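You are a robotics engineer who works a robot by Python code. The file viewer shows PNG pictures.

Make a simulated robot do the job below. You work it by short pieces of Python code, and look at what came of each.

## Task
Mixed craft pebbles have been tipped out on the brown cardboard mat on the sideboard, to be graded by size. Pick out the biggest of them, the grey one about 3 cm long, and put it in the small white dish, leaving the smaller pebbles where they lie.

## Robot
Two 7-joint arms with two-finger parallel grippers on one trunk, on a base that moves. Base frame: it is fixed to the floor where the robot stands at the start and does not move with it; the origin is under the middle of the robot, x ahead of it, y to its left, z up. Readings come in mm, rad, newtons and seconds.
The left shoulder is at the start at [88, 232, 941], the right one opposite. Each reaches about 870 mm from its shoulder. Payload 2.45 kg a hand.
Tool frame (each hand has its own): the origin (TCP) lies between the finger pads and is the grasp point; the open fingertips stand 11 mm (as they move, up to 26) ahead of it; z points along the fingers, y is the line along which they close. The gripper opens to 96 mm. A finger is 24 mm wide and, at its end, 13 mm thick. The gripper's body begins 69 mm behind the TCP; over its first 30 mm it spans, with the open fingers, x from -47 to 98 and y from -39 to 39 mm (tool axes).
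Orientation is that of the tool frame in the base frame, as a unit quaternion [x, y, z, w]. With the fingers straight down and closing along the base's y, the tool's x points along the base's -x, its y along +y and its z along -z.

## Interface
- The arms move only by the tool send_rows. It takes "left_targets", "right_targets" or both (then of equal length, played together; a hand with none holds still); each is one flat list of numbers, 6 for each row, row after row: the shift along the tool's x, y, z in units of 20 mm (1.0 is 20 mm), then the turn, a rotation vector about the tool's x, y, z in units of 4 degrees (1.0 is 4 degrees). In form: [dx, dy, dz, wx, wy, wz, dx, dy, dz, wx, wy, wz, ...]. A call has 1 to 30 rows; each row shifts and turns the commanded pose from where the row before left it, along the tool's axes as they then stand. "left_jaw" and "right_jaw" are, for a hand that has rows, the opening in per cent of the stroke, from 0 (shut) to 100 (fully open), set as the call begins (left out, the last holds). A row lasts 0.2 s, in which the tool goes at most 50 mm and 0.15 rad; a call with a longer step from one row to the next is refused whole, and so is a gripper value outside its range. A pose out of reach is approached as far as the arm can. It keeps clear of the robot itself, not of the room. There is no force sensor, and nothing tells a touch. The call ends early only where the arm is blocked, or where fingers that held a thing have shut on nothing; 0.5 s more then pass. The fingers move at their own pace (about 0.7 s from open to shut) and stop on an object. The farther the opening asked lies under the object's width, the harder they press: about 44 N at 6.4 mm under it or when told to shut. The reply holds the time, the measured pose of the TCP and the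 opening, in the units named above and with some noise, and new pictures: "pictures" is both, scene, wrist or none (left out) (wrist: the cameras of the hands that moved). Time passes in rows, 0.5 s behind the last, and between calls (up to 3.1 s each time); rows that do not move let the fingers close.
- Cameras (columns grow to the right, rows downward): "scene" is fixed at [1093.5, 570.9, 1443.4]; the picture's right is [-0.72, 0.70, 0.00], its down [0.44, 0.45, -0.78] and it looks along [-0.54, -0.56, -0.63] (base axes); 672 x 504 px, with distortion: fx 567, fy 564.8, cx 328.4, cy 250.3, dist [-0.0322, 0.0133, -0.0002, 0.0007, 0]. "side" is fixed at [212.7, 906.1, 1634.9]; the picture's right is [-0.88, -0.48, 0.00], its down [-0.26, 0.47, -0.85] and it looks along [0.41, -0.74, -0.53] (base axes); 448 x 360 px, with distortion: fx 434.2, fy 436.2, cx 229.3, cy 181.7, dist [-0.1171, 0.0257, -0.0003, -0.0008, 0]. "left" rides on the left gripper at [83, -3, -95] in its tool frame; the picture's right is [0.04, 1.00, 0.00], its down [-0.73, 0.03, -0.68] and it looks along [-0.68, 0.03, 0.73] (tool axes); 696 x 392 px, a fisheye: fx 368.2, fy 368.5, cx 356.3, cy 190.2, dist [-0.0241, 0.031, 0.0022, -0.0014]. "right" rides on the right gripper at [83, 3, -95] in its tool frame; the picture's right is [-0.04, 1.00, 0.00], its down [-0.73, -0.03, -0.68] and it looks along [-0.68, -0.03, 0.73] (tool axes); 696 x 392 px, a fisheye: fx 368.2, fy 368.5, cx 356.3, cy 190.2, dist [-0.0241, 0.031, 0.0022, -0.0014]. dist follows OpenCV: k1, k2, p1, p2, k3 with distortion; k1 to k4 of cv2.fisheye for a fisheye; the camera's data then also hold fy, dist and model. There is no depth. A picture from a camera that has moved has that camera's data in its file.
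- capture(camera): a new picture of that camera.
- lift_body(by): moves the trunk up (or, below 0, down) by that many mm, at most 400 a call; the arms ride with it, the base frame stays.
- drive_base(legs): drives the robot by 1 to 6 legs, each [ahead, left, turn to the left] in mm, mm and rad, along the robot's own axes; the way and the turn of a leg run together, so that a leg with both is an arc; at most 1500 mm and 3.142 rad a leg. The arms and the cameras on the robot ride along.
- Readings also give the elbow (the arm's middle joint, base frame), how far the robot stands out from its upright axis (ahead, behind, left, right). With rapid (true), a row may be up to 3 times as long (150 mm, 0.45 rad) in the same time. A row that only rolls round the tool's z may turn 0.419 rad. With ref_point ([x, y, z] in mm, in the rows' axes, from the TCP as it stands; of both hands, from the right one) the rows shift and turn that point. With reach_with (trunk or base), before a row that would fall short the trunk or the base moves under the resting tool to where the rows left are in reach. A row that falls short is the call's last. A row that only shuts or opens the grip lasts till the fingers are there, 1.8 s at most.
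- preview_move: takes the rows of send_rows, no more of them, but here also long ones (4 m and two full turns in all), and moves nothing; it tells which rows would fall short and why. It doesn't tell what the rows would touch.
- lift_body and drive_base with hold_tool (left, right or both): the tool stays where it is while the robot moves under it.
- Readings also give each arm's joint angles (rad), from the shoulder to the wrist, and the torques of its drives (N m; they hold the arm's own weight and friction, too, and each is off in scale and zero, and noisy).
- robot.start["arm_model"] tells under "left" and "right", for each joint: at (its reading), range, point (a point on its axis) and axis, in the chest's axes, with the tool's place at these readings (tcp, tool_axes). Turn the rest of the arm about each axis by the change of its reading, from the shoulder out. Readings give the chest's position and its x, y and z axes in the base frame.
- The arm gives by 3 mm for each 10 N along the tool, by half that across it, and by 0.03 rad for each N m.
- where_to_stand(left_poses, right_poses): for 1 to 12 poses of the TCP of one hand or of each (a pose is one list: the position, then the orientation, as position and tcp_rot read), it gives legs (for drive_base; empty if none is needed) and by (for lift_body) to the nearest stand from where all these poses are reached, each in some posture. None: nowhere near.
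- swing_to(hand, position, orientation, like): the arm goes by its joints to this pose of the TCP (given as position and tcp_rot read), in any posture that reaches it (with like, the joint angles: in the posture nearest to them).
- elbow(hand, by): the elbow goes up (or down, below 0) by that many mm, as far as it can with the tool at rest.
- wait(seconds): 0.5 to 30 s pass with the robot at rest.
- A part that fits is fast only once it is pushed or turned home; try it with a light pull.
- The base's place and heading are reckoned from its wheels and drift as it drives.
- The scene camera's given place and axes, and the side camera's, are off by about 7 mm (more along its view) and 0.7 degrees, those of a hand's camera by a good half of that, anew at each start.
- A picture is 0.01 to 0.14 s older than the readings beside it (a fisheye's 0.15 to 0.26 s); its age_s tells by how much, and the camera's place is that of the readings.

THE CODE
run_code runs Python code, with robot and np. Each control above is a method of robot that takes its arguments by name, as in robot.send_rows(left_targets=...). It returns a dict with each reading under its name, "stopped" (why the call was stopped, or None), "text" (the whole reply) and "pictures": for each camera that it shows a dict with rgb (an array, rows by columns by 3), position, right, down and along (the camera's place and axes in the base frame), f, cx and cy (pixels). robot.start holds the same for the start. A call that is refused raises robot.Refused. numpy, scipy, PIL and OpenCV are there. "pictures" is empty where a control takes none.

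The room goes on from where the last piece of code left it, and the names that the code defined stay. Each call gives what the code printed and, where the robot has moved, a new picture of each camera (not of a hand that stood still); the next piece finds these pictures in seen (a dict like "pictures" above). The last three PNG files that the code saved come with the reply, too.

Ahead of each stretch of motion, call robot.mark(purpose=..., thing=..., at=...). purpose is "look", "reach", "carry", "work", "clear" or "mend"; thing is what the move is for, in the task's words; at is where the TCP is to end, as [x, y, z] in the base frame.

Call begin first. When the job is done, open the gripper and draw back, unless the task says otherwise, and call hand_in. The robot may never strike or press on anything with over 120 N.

Request:
begin()

```text
The code runs in /workdir/runs/start0.
clock: 0.0
left_position: [468.6, 243.7, 1078.7]
left_tcp_rot: [-0.001, 1.0, 0.0, -0.001]
left_finger_gap: 95.7
left_joint angles: [2.742, 0.763, -1.693, 1.564, 2.197, -2.012, 0.908]
left_joint torques: [13.35, -4.8, 6.08, -4.5, 0.09, -0.01, 0.0]
left_elbow: [271.8, 445.6, 1136.0]
right_position: [440.4, -104.2, 1099.7]
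right_tcp_rot: [0.0, 1.0, -0.001, 0.0]
right_finger_gap: 96.4
right_joint angles: [2.642, 0.469, -1.445, 1.515, -0.887, 2.011, -1.895]
right_joint torques: [15.4, -1.11, 6.72, -3.75, 0.01, 0.0, 0.01]
right_elbow: [321.1, -360.7, 1157.0]
trunk travel left (down, up): [-114.0, 453.0]
robot x, y, heading: [1.0, -0.8, -0.001]
stands out: [522.0, 302.0, 521.0, 431.0]
chest position: [75.3, 1.4, 945.5]
chest axes: [[0.9418, -0.0003, -0.3361], [0.0, 1.0, -0.0009], [0.3361, 0.0008, 0.9418]]
at 0 s; pictures: scene, right, left, side
```

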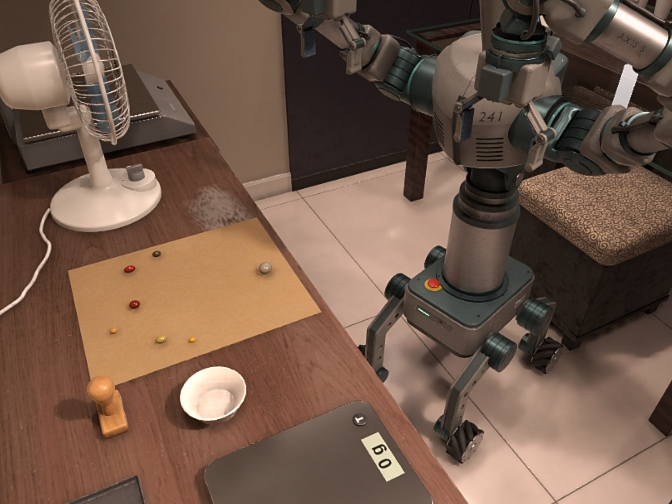

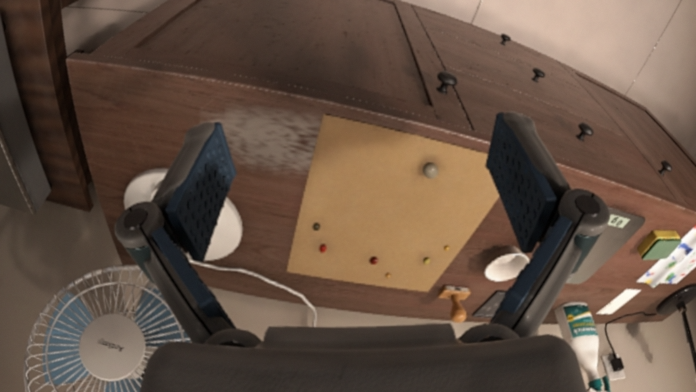

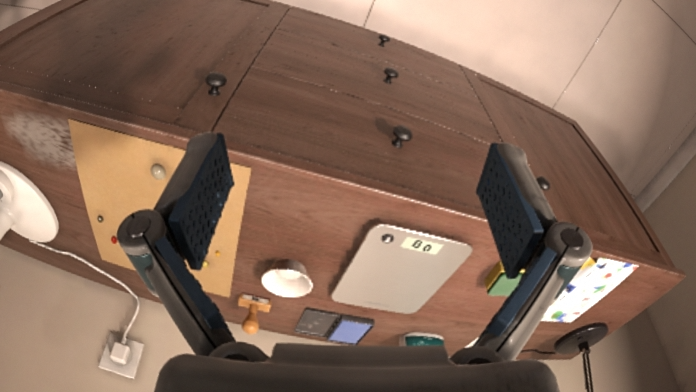

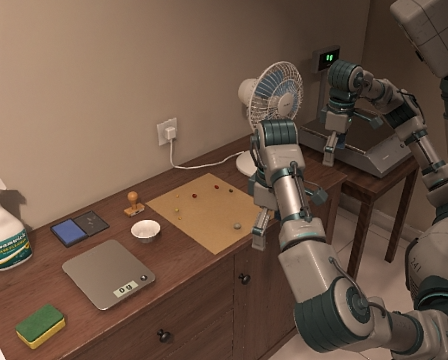

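```python
import cv2
from PIL import Image
S=robot.start
print(S.keys())
P=S['pictures']
for k,v in P.items():
    print(k,{a:(b if a!='rgb' else b.shape) for a,b in v.items()})
print(S['arm_model'])
def crop(p,c,r,name,s=8):
    im=Image.fromarray(p['rgb'].astype(np.uint8)).crop((c[0]-r[0],c[1]-r[1],c[0]+r[0],c[1]+r[1]))
    im=im.resize((im.width*s,im.height*s),Image.BICUBIC); im.save(name)
crop(P['scene'],(200,330),(140,110),'a.png',4)
crop(P['right'],(410,210),(140,110),'b.png',4)
crop(P['side'],(190,215),(80,60),'c.png',7)
```

```text
dict_keys(['stopped', 'text', 'clock', 'left_position', 'left_tcp_rot', 'left_finger_gap', 'left_joint angles', 'left_joint torques', 'left_elbow', 'right_position', 'right_tcp_rot', 'right_finger_gap', 'right_joint angles', 'right_joint torques', 'right_elbow', 'trunk travel left (down, up)', 'robot x, y, heading', 'stands out', 'chest position', 'chest axes', 'pictures', 'arm_model'])
scene {'position': array([1093.5,  570.9, 1443.4]), 'right': array([-0.7166,  0.6975,  0.    ]), 'down': array([ 0.4391,  0.4511, -0.777 ]), 'along': array([-0.542 , -0.5568, -0.6295]), 'f': 567.0, 'cx': 328.4, 'cy': 250.3, 'fy': 564.8, 'dist': array([-0.0322,  0.0133, -0.0002,  0.0007,  0.    ]), 'model': 'radial', 'age_s': 0.043, 'rgb': (504, 672, 3)}
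right {'position': array([ 356.8,  -99.9, 1196.6]), 'right': array([ 0.0385,  0.9992, -0.    ]), 'down': array([ 0.7354, -0.0283,  0.6772]), 'along': array([ 0.6766, -0.0261, -0.7359]), 'f': 368.2, 'cx': 356.3, 'cy': 190.2, 'fy': 368.5, 'dist': array([-0.0241,  0.031 ,  0.0022, -0.0014]), 'model': 'fisheye', 'age_s': 0.228, 'rgb': (392, 696, 3)}
left {'position': array([ 387.4,  241. , 1175.5]), 'right': array([-3.930e-02,  9.992e-01,  1.000e-04]), 'down': array([0.7337, 0.0289, 0.6789]), 'along': array([ 0.6783,  0.0267, -0.7343]), 'f': 368.2, 'cx': 356.3, 'cy': 190.2, 'fy': 368.5, 'dist': array([-0.0241,  0.031 ,  0.0022, -0.0014]), 'model': 'fisheye', 'age_s': 0.176, 'rgb': (392, 696, 3)}
side {'position': array([ 212.7,  906.1, 1634.9]), 'right': array([-0.8767, -0.4811,  0.    ]), 'down': array([-0.2561,  0.4666, -0.8466]), 'along': array([ 0.4073, -0.7422, -0.5323]), 'f': 434.2, 'cx': 229.3, 'cy': 181.7, 'fy': 436.2, 'dist': array([-0.1171,  0.0257, -0.0003, -0.0008,  0.    ]), 'model': 'radial', 'age_s': 0.019, 'rgb': (360, 448, 3)}
{'left': {'at': [2.74278, 0.76219, -1.69367, 1.56347, 2.19807, -2.01219, 0.90827], 'range': [[-1.15192, 2.96706], [-0.40143, 2.56563], [-2.56563, 2.56563], [0.03491, 2.51327], [-2.86234, 2.86234], [-2.00713, 2.00713], [-3.00197, 3.00197]], 'point': [[14.5, 160.6, 0.0], [14.5, 231.6, 0.1], [43.0, 302.6, 68.9], [121.0, 446.6, 247.3], [167.7, 395.4, 327.4], [249.1, 241.8, 454.6], [267.8, 241.8, 402.8]], 'axis': [[0.0003, -1.0, -0.0008], [-0.9236, -0.0006, 0.3833], [-0.277, -0.6901, -0.6686], [0.8842, 0.0893, -0.4585], [-0.3781, 0.7132, -0.5903], [-0.741, -0.6153, -0.2688], [-0.3403, -0.001, 0.9403]], 'slides': [False, False, False, False, False, False, False], 'tcp': [319.4, 242.0, 260.3], 'tool_axes': [[-0.9403, -0.0003, -0.3403], [-0.0007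, 1.0, 0.0009], [0.3403, 0.001, -0.9403]]}, 'right': {'at': [2.64278, 0.46967, -1.44583, 1.51495, -0.8868, 2.00975, -1.89508], 'range': [[-1.15192, 2.96706], [-0.40143, 2.56563], [-2.56563, 2.56563], [0.03491, 2.51327], [-2.86234, 2.86234], [-2.00713, 2.00713], [-3.00197, 3.00197]], 'point': [[14.6, -162.2, -0.3], [14.6, -233.2, -0.3], [58.1, -279.9, 80.5], [162.7, -361.8, 282.9], [188.1, -290.1, 356.5], [215.3, -105.4, 463.9], [234.0, -105.3, 412.2]], 'axis': [[0.0003, -1.0, -0.0008], [0.8808, 0.0006, -0.4735], [0.4224, -0.4532, 0.785], [-0.9006, -0.1118, 0.42], [0.126, 0.8577, 0.4985], [-0.8915, 0.3183, -0.3224], [0.3404, 0.0009, -0.9403]], 'slides': [False, False, False, False, False, False, False], 'tcp': [285.6, -105.2, 269.7], 'tool_axes': [[-0.9403, -0.0003, -0.3404], [-0.0006, 1.0, 0.0008], [0.3404, 0.0009, -0.9403]]}}
at 0 s; pictures: a.png, b.png, c.png
```

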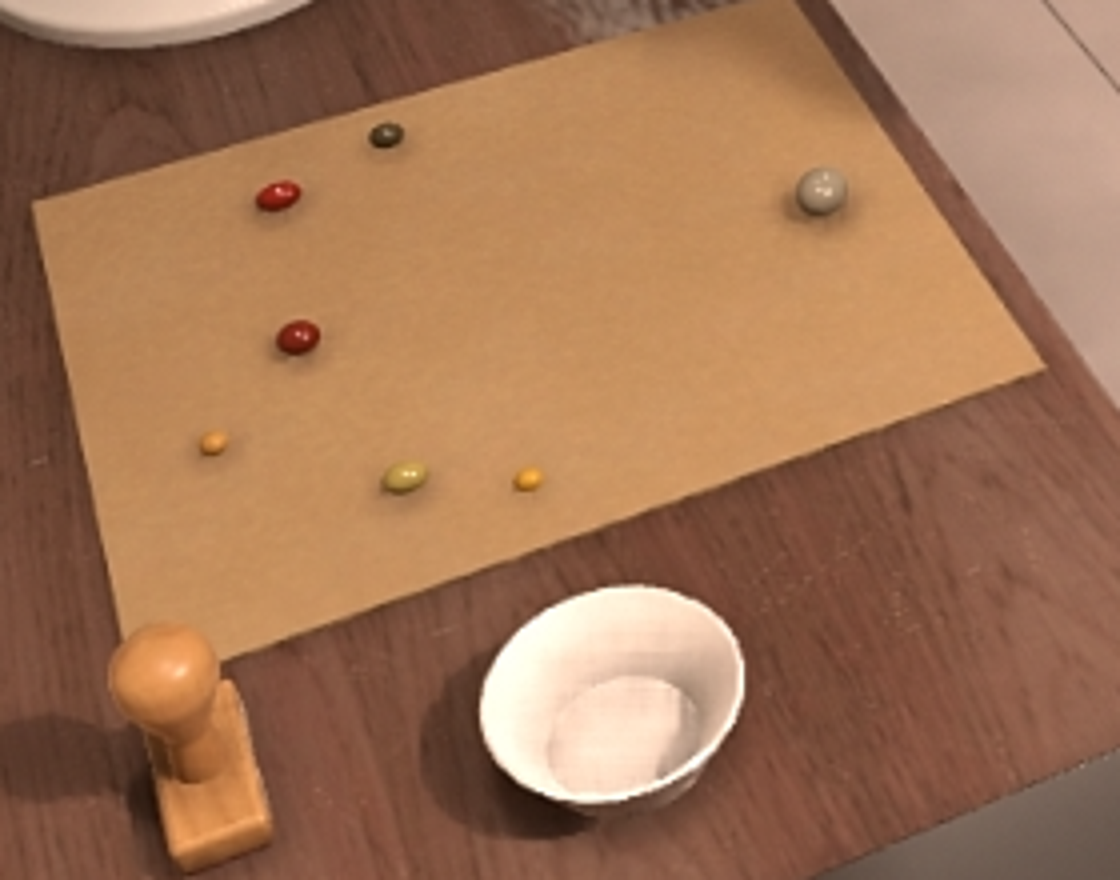

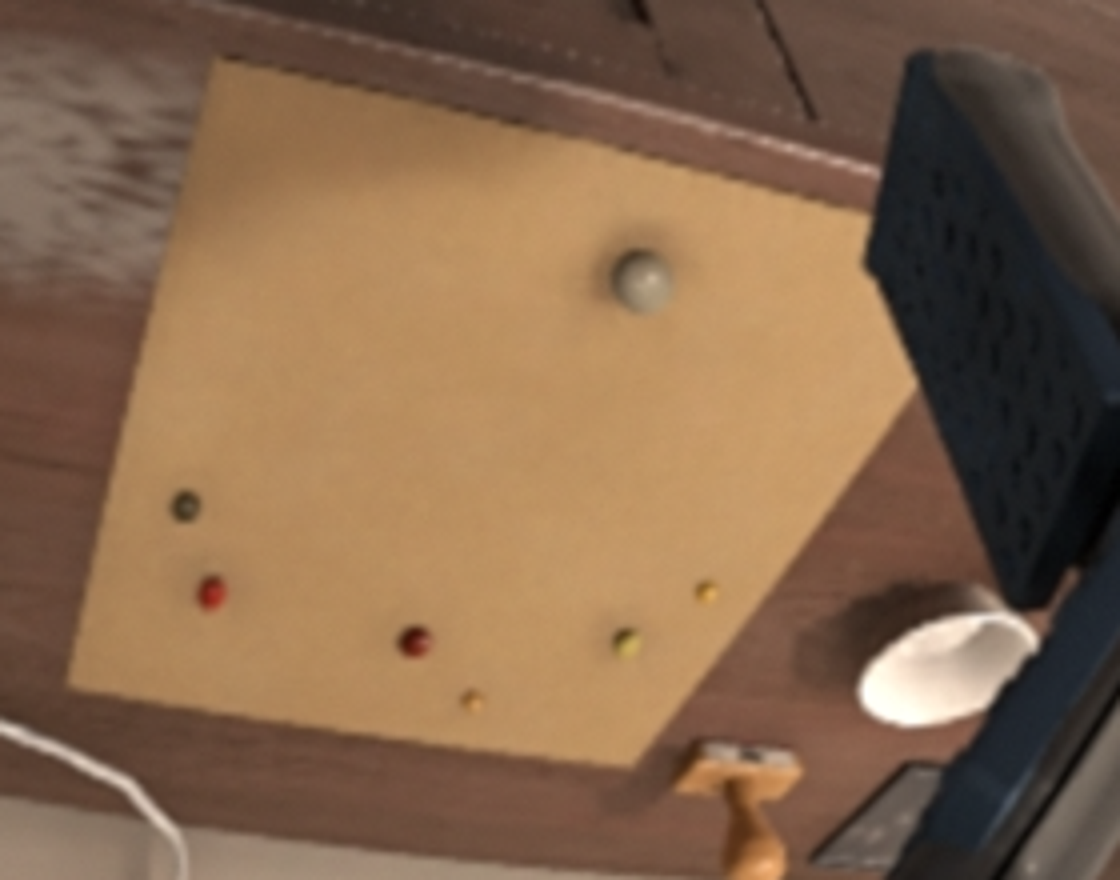

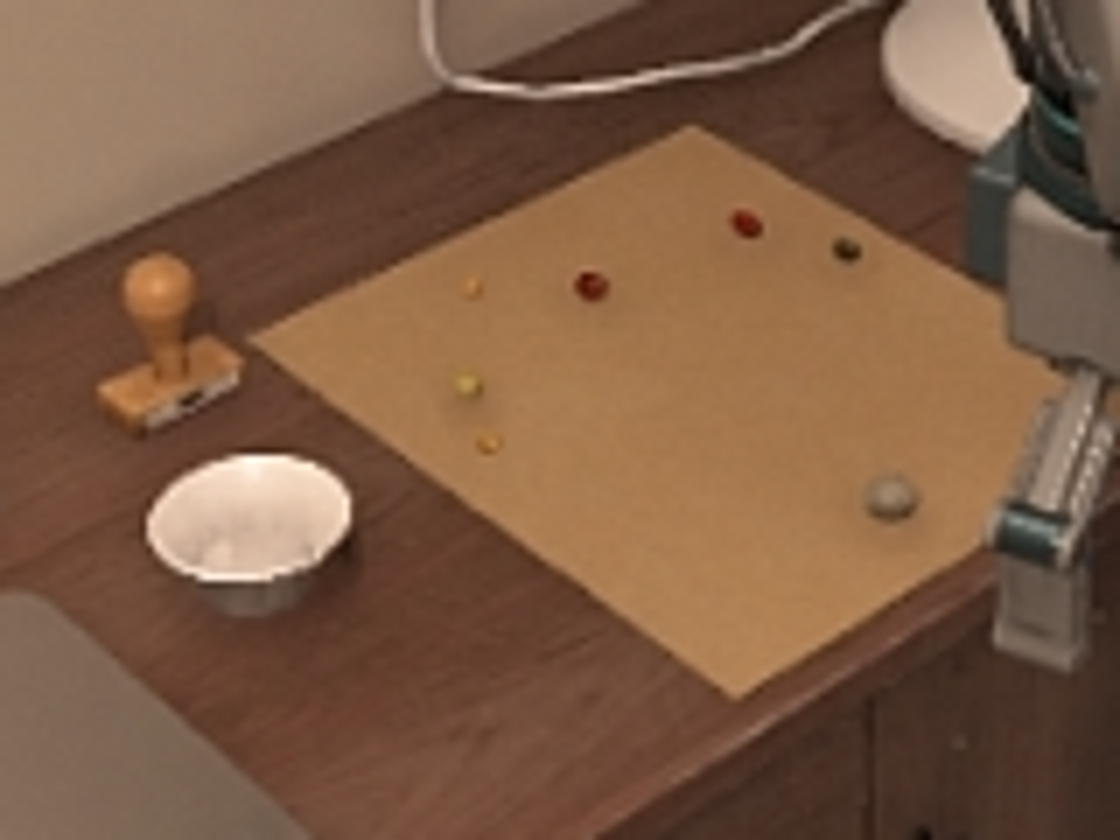

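```python
from scipy.spatial.transform import Rotation as Rot
from scipy.optimize import least_squares
def KD(p): return np.array([[p['f'],0,p['cx']],[0,p['fy'],p['cy']],[0,0,1.]]),np.array(p['dist'],float)
def Rc(p): return np.array([p['right'],p['down'],p['along']]).T
def ray(p,uv):
    K,D=KD(p); a=np.array([[uv]],float)
    n=(cv2.fisheye.undistortPoints(a,K,D) if p['model']=='fisheye' else cv2.undistortPoints(a,K,D))[0,0]
    d=Rc(p)@np.array([n[0],n[1],1.]); return np.array(p['position'],float),d/np.linalg.norm(d)
def proj(p,X):
    K,D=KD(p); X=np.atleast_2d(X).astype(float); c=(X-p['position'])@Rc(p)
    if p['model']=='fisheye': return cv2.fisheye.projectPoints(c[None],np.zeros(3),np.zeros(3),K,D)[0].reshape(-1,2)
    return cv2.projectPoints(c,np.zeros(3),np.zeros(3),K,D)[0].reshape(-1,2)
def tri(rs):
    A=sum(np.eye(3)-np.outer(d,d) for o,d in rs); b=sum((np.eye(3)-np.outer(d,d))@o for o,d in rs)
    X=np.linalg.solve(A,b); return X,[round(float(np.linalg.norm(np.cross(X-o,d))),1) for o,d in rs]
def onz(p,uv,z):
    o,d=ray(p,uv); return o+d*(z-o[2])/d[2]
sc=lambda x,y:(60+x/4-.5,220+y/4-.5)
rt=lambda x,y:(270+x/4-.5,100+y/4-.5)
sd=lambda x,y:(110+x/7-.5,155+y/7-.5)
obs={
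'grey':dict(scene=sc(822,191),right=rt(642,282),side=sd(890,497)),
'dark':dict(scene=sc(386,135),right=rt(185,506),side=sd(846,249)),
'red':dict(scene=sc(279,195),right=rt(212,593),side=sd(746,223)),
'red2':dict(scene=sc(298,337),right=rt(415,641),side=sd(591,286)),
'or':dict(scene=sc(213,442),right=rt(473,701),side=sd(472,288)),
'gr':dict(scene=sc(405,477),right=rt(626,642),side=sd(468,384)),
'ye':dict(scene=sc(528,479),right=rt(707,592),side=sd(488,443)),
'c1':dict(scene=sc(33,203),right=rt(68,686),side=sd(692,124)),
'c2':dict(scene=sc(1046,367),side=sd(736,699)),
'c3':dict(right=rt(634,767),side=sd(246,339)),
}
for k,o in obs.items():
    X,e=tri([ray(P[c],uv) for c,uv in o.items()]); print(k,X.round(1),e)
crop(P['left'],(190,220),(140,110),'a.png',4)
crop(P['scene'],(265,268),(20,20),'b.png',20)
crop(P['right'],(430,170),(20,20),'c.png',20)
```

```text
grey [677.1 -10.9 828.4] [5.2, 11.1, 13.1]
dark [ 786.9 -175.6  824.4] [6.3, 11.6, 14.8]
red [ 840.5 -171.   825. ] [6.4, 11.4, 14.6]
red2 [877.6 -87.8 825.1] [6.6, 11.5, 14.2]
or [927.9 -61.3 823.2] [6.8, 11.3, 14.0]
gr [885.4   4.6 824.1] [6.3, 11.2, 13.3]
ye [853.2  36.3 823.5] [6.1, 11.3, 13.1]
c1 [ 916.1 -246.5  819.3] [7.0, 11.4, 15.4]
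c2 [681.3 133.2 835. ] [2.8, 2.8]
c3 [1012.4   20.   810.9] [10.4, 10.4]
at 0 s; pictures: a.png, b.png, c.png
```

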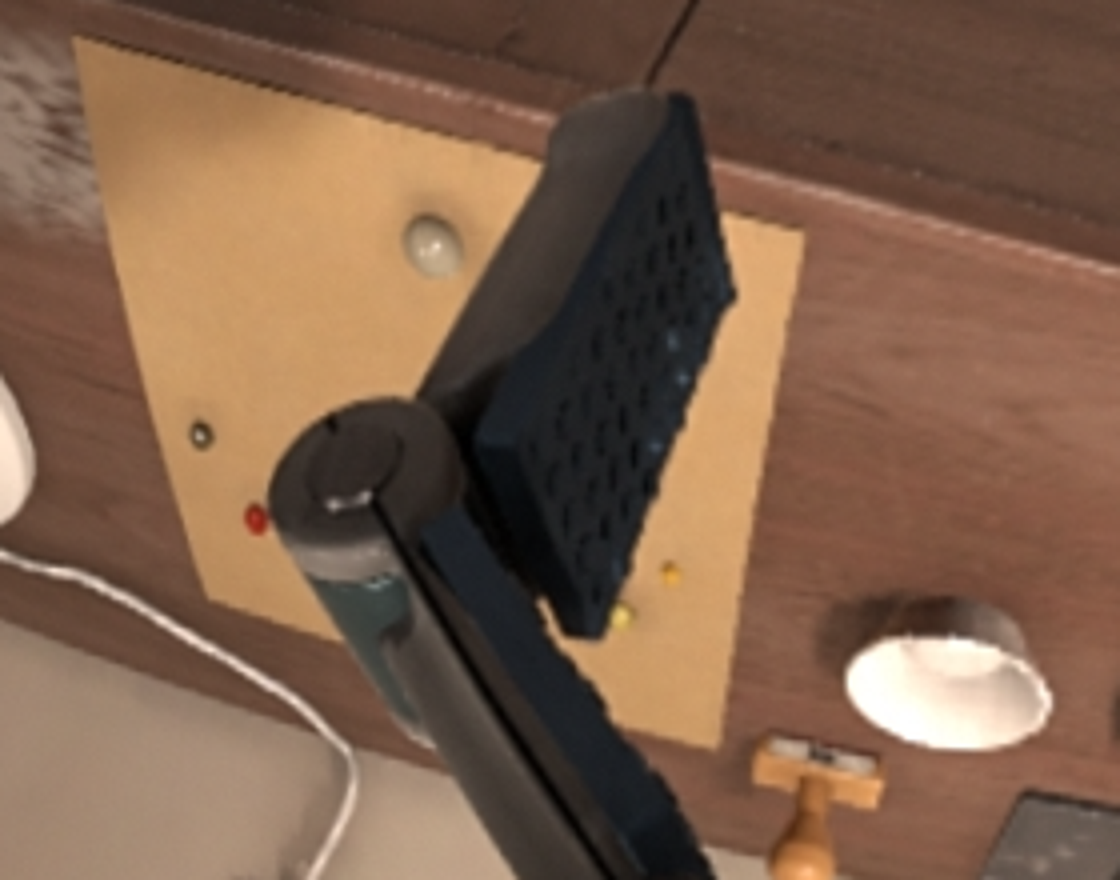

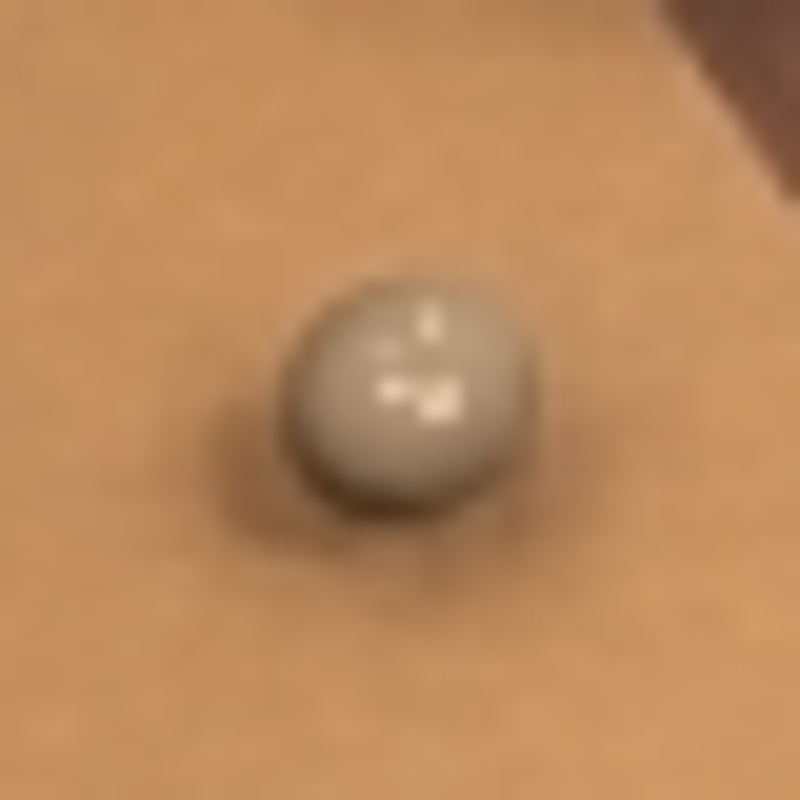

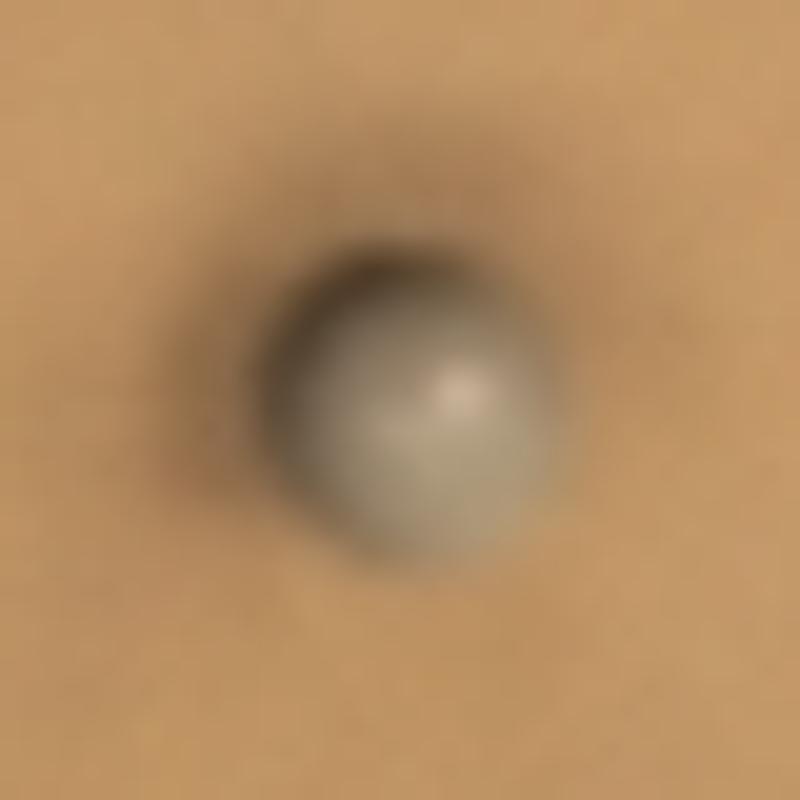

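```python
lf=lambda x,y:(50+x/4-.5,110+y/4-.5)
obs['grey']['left']=lf(433,245); obs['dark']['left']=lf(201,434); obs['red']['left']=lf(257,519)
obs['ye']['left']=lf(671,573); obs['gr']['left']=lf(622,615); obs['c1']['left']=lf(207,599)
obs['c2']['left']=lf(805,232); obs['c3']['left']=lf(720,750)
obs['c4']=dict(left=lf(74,36),right=rt(219,57))
cams=['scene','side','left','right']; names=list(obs)
def adj(p,v):
    q=dict(p); R=Rot.from_rotvec(v[3:]).as_matrix()
    q['position']=p['position']+v[:3]
    for a in('right','down','along'): q[a]=R@p[a]
    return q
sig={'scene':(5,.008),'side':(5,.008),'left':(2.5,.005),'right':(2.5,.005)}
def res(x):
    r=[]; C={c:adj(P[c],x[6*i:6*i+6]) for i,c in enumerate(cams)}
    for i,c in enumerate(cams): r+=list(x[6*i:6*i+3]/sig[c][0])+list(x[6*i+3:6*i+6]/sig[c][1])
    X=x[25:].reshape(-1,3)
    for n,Xi in zip(names,X):
        for c,uv in obs[n].items(): r+=list((proj(C[c],Xi)[0]-uv)/.4)
        if n[0]=='c': r.append((Xi[2]-x[24])/.3)
    return np.array(r)
x0=np.r_[np.zeros(24),820,np.concatenate([tri([ray(P[c],uv) for c,uv in obs[n].items()])[0] for n in names])]
s=least_squares(res,x0,x_scale='jac'); x=s.x
sd_=np.sqrt(np.diag(np.linalg.inv(s.jac.T@s.jac)))
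print(s.cost,x[:24].reshape(4,6).round(4),x[24],sd_[24])
pts=dict(zip(names,x[25:].reshape(-1,3)))
for n,e in zip(names,sd_[25:].reshape(-1,3)): print(n,pts[n].round(1),e.round(1))
C={c:adj(P[c],x[6*i:6*i+6]) for i,c in enumerate(cams)}; xBA=x.copy()
rim={'scene':[sc(481,712),sc(745,672),sc(635,585),sc(595,808),sc(530,621),sc(700,768),sc(515,777),sc(715,611)],
'side':[sd(146,527),sd(353,508),sd(260,454),sd(240,584),sd(180,477),sd(320,560)],
'left':[lf(846,680),lf(1052,702),lf(965,750),lf(935,634),lf(880,728),lf(1025,665)],
'right':[rt(859,692),rt(910,727),rt(990,610),rt(900,636)]}
def rr(v): return [np.linalg.norm(onz(C[c],uv,v[2])[:2]-v[:2])-v[3] for c in rim for uv in rim[c]]
s2=least_squares(rr,[850,130,850,40]); print(s2.x.round(1),s2.fun.round(1)); dish=s2.x
for c in cams: print(c,np.linalg.norm(C[c]['position']-pts['grey'])/C[c]['f'])
crop(P['left'],(158,171),(20,20),'b.png',20)
crop(P['side'],(237,226),(20,20),'c.png',20)
```

```text
10.27886289312493 [[-5.6580e-01  1.7683e+00 -8.4120e-01 -3.2000e-03 -3.0000e-03  2.4000e-03]
 [-3.1403e+00 -2.2471e+00  9.2350e-01  2.0000e-04  8.0000e-03 -8.2000e-03]
 [-2.9658e+00  7.4970e-01 -6.8530e-01 -1.4000e-03  1.0500e-02 -2.8000e-03]
 [ 3.8923e+00 -6.3000e-01  6.6480e-01 -7.0000e-04 -8.3000e-03 -4.2000e-03]] 819.3930091486075 3.0745987864737465
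grey [673.3 -16.2 827.7] [2.5 2.3 3. ]
dark [ 782.5 -181.1  823.7] [3.  3.1 3.2]
red [ 836.2 -176.6  824.5] [3.1 3.1 3.2]
red2 [873.3 -93.7 824.7] [3.1 2.9 3.1]
or [923.8 -67.4 822.9] [3.3 2.9 3.1]
gr [881.5  -1.5 823.7] [3.1 2.6 3. ]
ye [849.4  30.2 823.1] [2.9 2.5 3. ]
c1 [ 911.7 -252.3  819.4] [3.5 3.6 3.1]
c2 [672.1 117.8 819.4] [2.5 2.1 3.1]
c3 [996.   15.5 819.4] [3.9 2.8 3.1]
c4 [ 587.6 -148.6  819.4] [2.2 2.7 3.1]
[889.6 146.1 846.5  43.1] [-1.4 -1.  -0.6  1.4 -1.2  0.5 -1.3 -0.4 -0.6 -0.  -0.4  0.4 -0.4  0.5
 -0.3 -0.6  1.4 -0.9  2.1 -2.2 -1.   1.2  2.8  1.8]
scene 1.6738764372275168
side 3.0156352886234297
left 1.4123821609000016
right 1.3344440730752423
at 0 s; pictures: b.png, c.png
```

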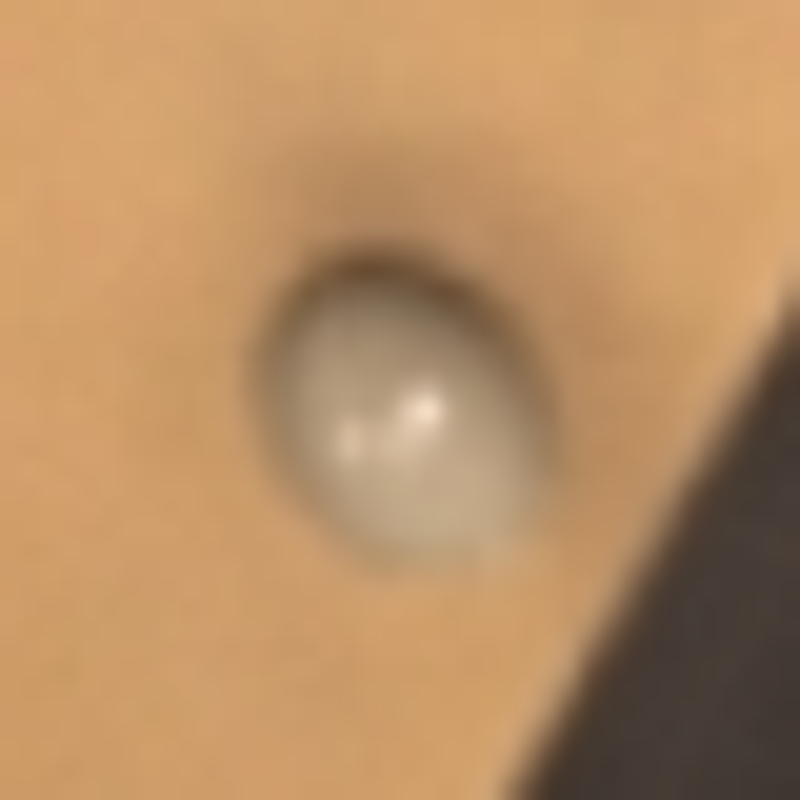

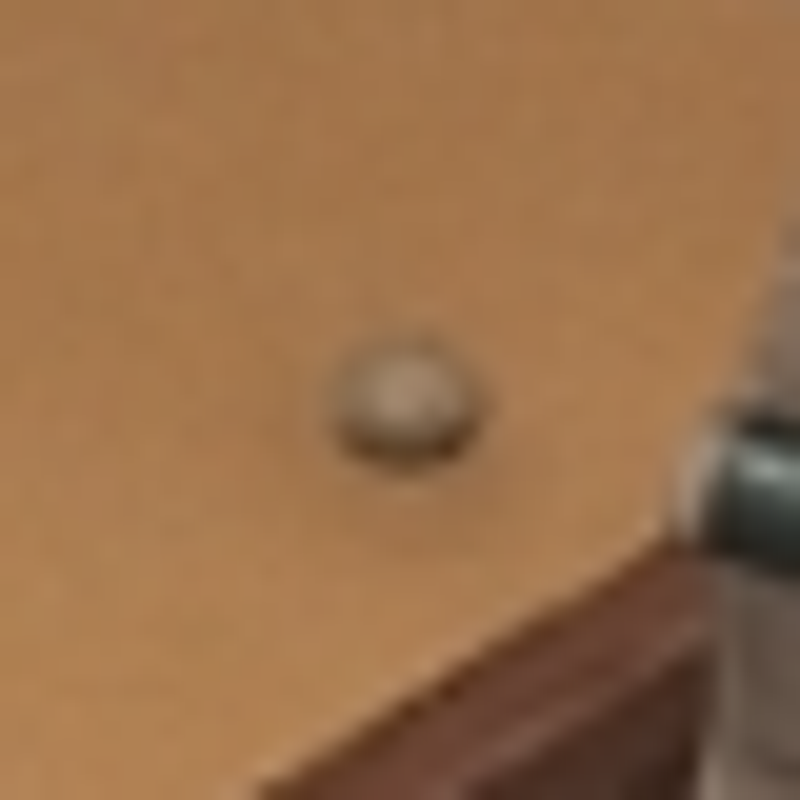

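```python
def cp(c,pl,s=20,r=20): return [(c[0]-r+x/s-.5,c[1]-r+y/s-.5) for x,y in pl]
outl={'scene':cp((265,268),[(280,410),(310,320),(410,270),(500,300),(540,385),(500,480),(390,525),(310,490)]),
'right':cp((430,170),[(255,385),(300,280),(395,240),(510,280),(572,420),(530,525),(420,575),(300,505)]),
'left':cp((158,171),[(252,370),(290,285),(375,248),(490,300),(558,450),(530,535),(430,575),(310,510)]),
'side':cp((237,226),[(328,405),(405,338),(484,405),(405,474)])}
def ell_res(v,views):
    M=np.diag(1/v[3:6])@Rot.from_euler('z',-v[6]).as_matrix(); r=[]
    for p,uvs in views:
        for uv in uvs:
            o,d=ray(p,uv); o2=M@(o-v[:3]); d2=M@d; d2/=np.linalg.norm(d2)
            r.append((np.linalg.norm(np.cross(o2,d2))-1)*10)
    return r
e=least_squares(ell_res,np.r_[pts['grey'],13,10,8,.5],args=([(C[c],outl[c]) for c in outl],)); print(e.x.round(2),np.degrees(e.x[6]),np.std(e.fun))
print('fan base',onz(C['scene'],(106,200),830).round(),'fan hub',tri([ray(C['right'],(111,346)),ray(C['side'],(285,99))]))
print('edge',[onz(C['scene'],uv,819).round() for uv in[(262,213),(340,322),(465,500)]])
print('wheels',[onz(C['scene'],uv,50).round() for uv in[(465,442),(543,355),(372,365)]])
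def ori(yaw,tilt=0): return Rot.from_euler('z',yaw,degrees=True)*Rot.from_euler('y',180-tilt,degrees=True)
for yaw in(25,):
  for t in (0,):
    poses=[[673,-16,848]+list(ori(yaw,t).as_quat()),[673,-16,930]+list(ori(yaw,t).as_quat()),[890,146,855]+list(ori(0,t).as_quat()),[890,146,940]+list(ori(0,t).as_quat())]
    print(robot.where_to_stand(left_poses=poses)['text']); print(robot.where_to_stand(right_poses=poses)['text'])
```

```text
[ 6.7333e+02 -1.5960e+01  8.2760e+02  1.2060e+01  1.0360e+01  9.7300e+00
  4.3000e-01] 24.52503639093798 0.33569986801789314
fan base [ 769. -388.  830.] fan hub (array([ 690.30351218, -387.96095976, 1089.73551366]), [6.9, 6.9])
edge [array([ 571., -152.,  819.]), array([667., 154., 819.]), array([763., 451., 819.])]
wheels [array([219., 202.,  50.]), array([-217.,  193.,   50.]), array([ 201., -161.,   50.])]
legs: [[300.0, 0.0, 0.0], [0.0, 0.0, -0.262]]
by: 0.0
legs: [[300.0, 150.0, 0.0], [0.0, 0.0, 0.262]]
by: 100.0
at 0 s; pictures: scene, side
```

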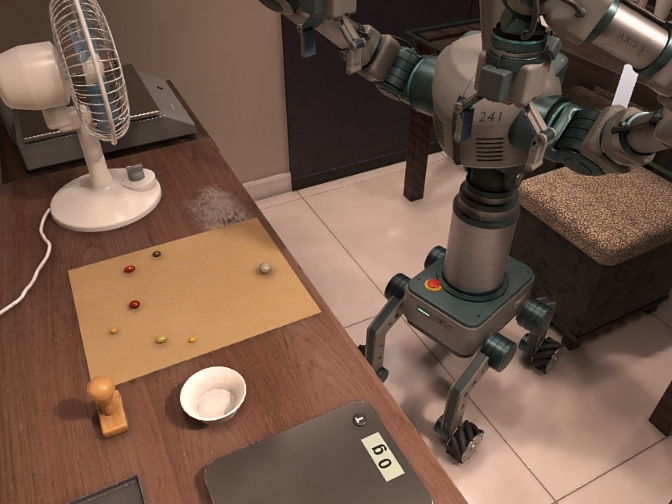

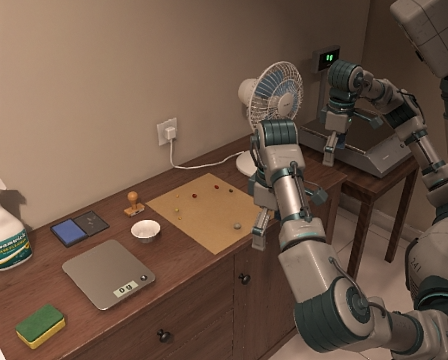

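```python
AM=S['arm_model']['left']
def fk(q):
    R=np.eye(3); t=np.zeros(3); el=None
    for i in range(7):
        p=np.array(AM['point'][i]); Ri=Rot.from_rotvec(np.array(AM['axis'][i])*(q[i]-AM['at'][i])).as_matrix()
        if i==3: el=R@p+t
        t=R@(p-Ri@p)+t; R=R@Ri
    return R@np.array(AM['tcp'])+t,R@np.array(AM['tool_axes']).T,el
Rch=np.array(S['chest axes']).T; pch=np.array(S['chest position'])
lo,hi=np.array(AM['range']).T
def ik(pos,rot,base,q0):
    Rb=Rot.from_euler('z',base[2]).as_matrix(); tb=np.array([base[0],base[1],0])
    def f(q):
        p,R,_=fk(q); p=Rb@(Rch@p+pch)+tb; R=Rb@Rch@R
        return np.r_[p-pos,200*(Rot.from_matrix(R)*rot.inv()).as_rotvec(),1*(q-q0)]
    s=least_squares(f,np.clip(q0,lo+1e-3,hi-1e-3),bounds=(lo,hi)); return s.x,np.linalg.norm(s.fun[:6]),Rb@(Rch@fk(s.x)[2]+pch)+tb
for base in[(190,30,-.26),(170,10,-.3)]:
    q=np.array(AM['at'])
    for pos,yaw in[((673,-16,930),25),((673,-16,848),25),((700,10,910),20),((890,146,910),0),((890,146,852),0)]:
        q,er,el=ik(np.array(pos),ori(yaw),base,q); print(base,pos,q.round(2),round(er,1),el.round())
    Rb=Rot.from_euler('z',base[2]); print('R hand',Rb.apply(S['right_position'])+[base[0],base[1],0],Rb.apply(S['right_elbow'])+[base[0],base[1],0])
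print('stool',onz(C['scene'],(572,355),0).round(),onz(C['scene'],(660,432),0).round(),'table leg',onz(C['scene'],(415,200),0).round())
print('fan left edge',tri([ray(C['right'],(185,345)),ray(C['side'],(252,112))]))
```

```text
(190, 30, -0.26) (673, -16, 930) [ 2.61  0.48 -1.87  1.78  2.18 -1.51  1.89] 0.0 [ 610.  296. 1138.]
(190, 30, -0.26) (673, -16, 848) [ 2.5   0.49 -1.95  1.9   2.05 -1.35  1.95] 0.0 [ 630.  295. 1109.]
(190, 30, -0.26) (700, 10, 910) [ 2.56  0.55 -1.89  1.79  2.12 -1.51  1.74] 0.0 [ 617.  317. 1120.]
(190, 30, -0.26) (890, 146, 910) [ 2.41  0.62 -1.96  1.15  1.97 -1.67  0.73] 0.0 [ 637.  334. 1074.]
(190, 30, -0.26) (890, 146, 852) [ 2.34  0.66 -1.98  1.24  1.94 -1.56  0.77] 0.0 [ 642.  345. 1051.]
R hand [ 588.81035286 -183.91611077 1099.7       ] [ 407.57886691 -401.12543033 1157.        ]
(170, 10, -0.3) (673, -16, 930) [ 2.6   0.58 -1.88  1.8   2.15 -1.55  1.86] 0.0 [ 600.  294. 1127.]
(170, 10, -0.3) (673, -16, 848) [ 2.5   0.6  -1.96  1.92  2.02 -1.39  1.92] 0.0 [ 618.  295. 1097.]
(170, 10, -0.3) (700, 10, 910) [ 2.56  0.65 -1.9   1.8   2.08 -1.55  1.7 ] 0.0 [ 605.  314. 1109.]
(170, 10, -0.3) (890, 146, 910) [ 2.41  0.68 -1.97  1.09  1.94 -1.69  0.66] 0.0 [ 625.  315. 1067.]
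(170, 10, -0.3) (890, 146, 852) [ 2.34  0.72 -1.99  1.19  1.91 -1.58  0.7 ] 0.0 [ 629.  328. 1045.]
R hand [ 559.93698428 -219.69316118 1099.7       ] [ 370.16440812 -429.48140999 1157.        ]
stool [-332.  246.    0.] [-244.  569.    0.] table leg [-676. -698.    0.]
fan left edge (array([ 791.74128493, -350.53718523, 1035.41730529]), [6.5, 6.5])
at 0 s; pictures: none, as the robot has not moved
```

```python
robot.mark(purpose="reach",thing="the biggest grey pebble",at=[673,-16,848])
r=robot.drive_base(legs=[[178,55,-0.25]]); print(r['text'])
```

```text
clock: 2.1
left_position: [695.1, 153.6, 1079.8]
left_tcp_rot: [0.125, 0.992, -0.001, -0.001]
left_finger_gap: 95.7
left_joint angles: [2.742, 0.763, -1.693, 1.564, 2.199, -2.012, 0.909]
left_joint torques: [12.76, -4.19, 6.0, -4.45, 0.01, 0.07, 0.05]
left_elbow: [553.4, 402.1, 1137.8]
right_position: [580.7, -176.5, 1101.3]
right_tcp_rot: [0.125, 0.992, -0.001, -0.001]
right_finger_gap: 96.4
right_joint angles: [2.642, 0.469, -1.445, 1.515, -0.885, 2.011, -1.894]
right_joint torques: [15.14, -0.31, 6.09, -3.79, -0.13, -0.1, -0.03]
right_elbow: [406.9, -397.7, 1156.8]
trunk travel left (down, up): [-114.0, 453.0]
robot x, y, heading: [177.4, 31.1, -0.253]
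stands out: [522.0, 308.0, 521.0, 431.0]
chest position: [253.1, 15.5, 945.4]
chest axes: [[0.9125, -0.2339, -0.3357], [0.248, 0.9688, -0.0009], [0.3254, -0.0824, 0.942]]
at 2 s; pictures: scene, right, left, side
```

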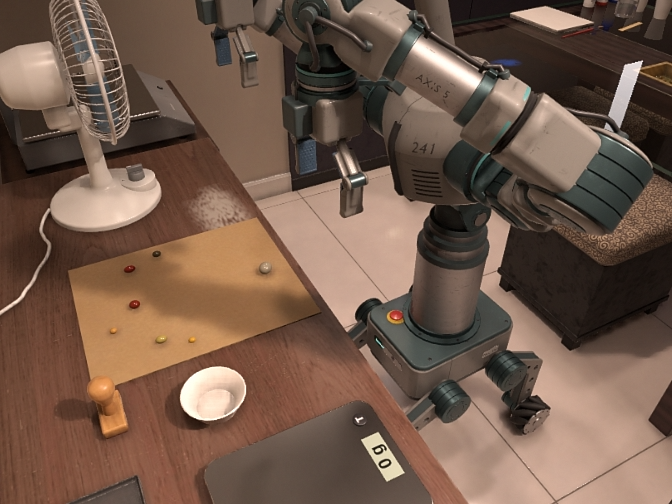

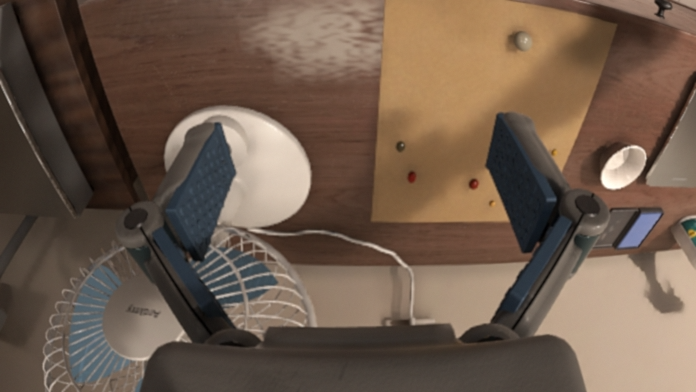

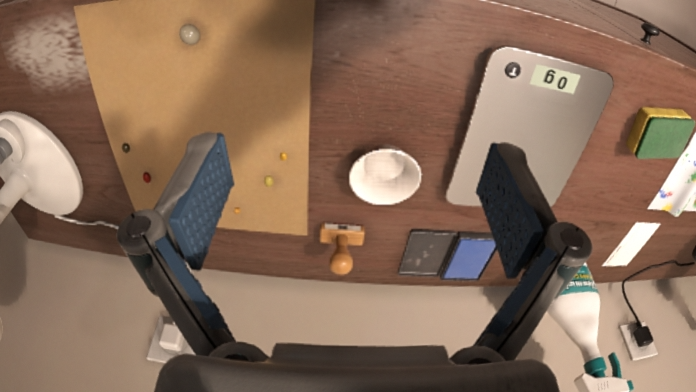

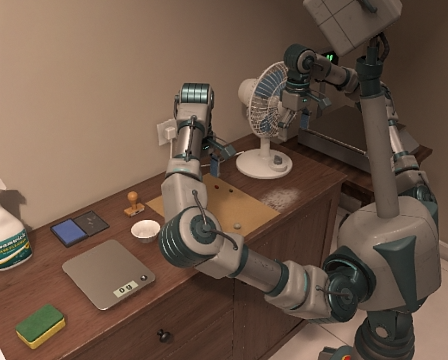

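```python
P2=dict(seen); r2=r
crop(P2['left'],(200,120),(140,120),'a.png',4)
crop(P2['right'],(500,120),(140,120),'b.png',4)
a=Image.fromarray(P2['left']['rgb']).crop((170,14,210,54)).resize((800,800),Image.BICUBIC)
b=Image.fromarray(P2['left']['rgb']).crop((345,137,425,217)).resize((800,800),Image.BICUBIC)
im=Image.new('RGB',(1600,800)); im.paste(a,(0,0)); im.paste(b,(800,0)); im.save('c.png')
for c in('left','right'):
    print(c,{n:proj(P2[c],pts[n])[0].round(1).tolist() for n in names})
```

```text
left {'grey': [188.7, 29.4], 'dark': [125.0, 143.6], 'red': [146.3, 173.1], 'red2': [204.8, 183.1], 'or': [236.7, 205.5], 'gr': [268.1, 175.7], 'ye': [282.9, 151.2], 'c1': [138.3, 214.2], 'c2': [314.2, -12.2], 'c3': [307.3, 229.9], 'c4': [72.8, 2.4]}
right {'grey': [519.8, 46.9], 'dark': [398.3, 151.7], 'red': [410.1, 182.0], 'red2': [471.6, 188.6], 'or': [490.1, 207.9], 'gr': [531.5, 178.8], 'ye': [552.1, 157.2], 'c1': [370.6, 225.9], 'c2': [614.2, 29.0], 'c3': [536.5, 224.6], 'c4': [384.4, -5.3]}
at 2 s; pictures: a.png, b.png, c.png
```

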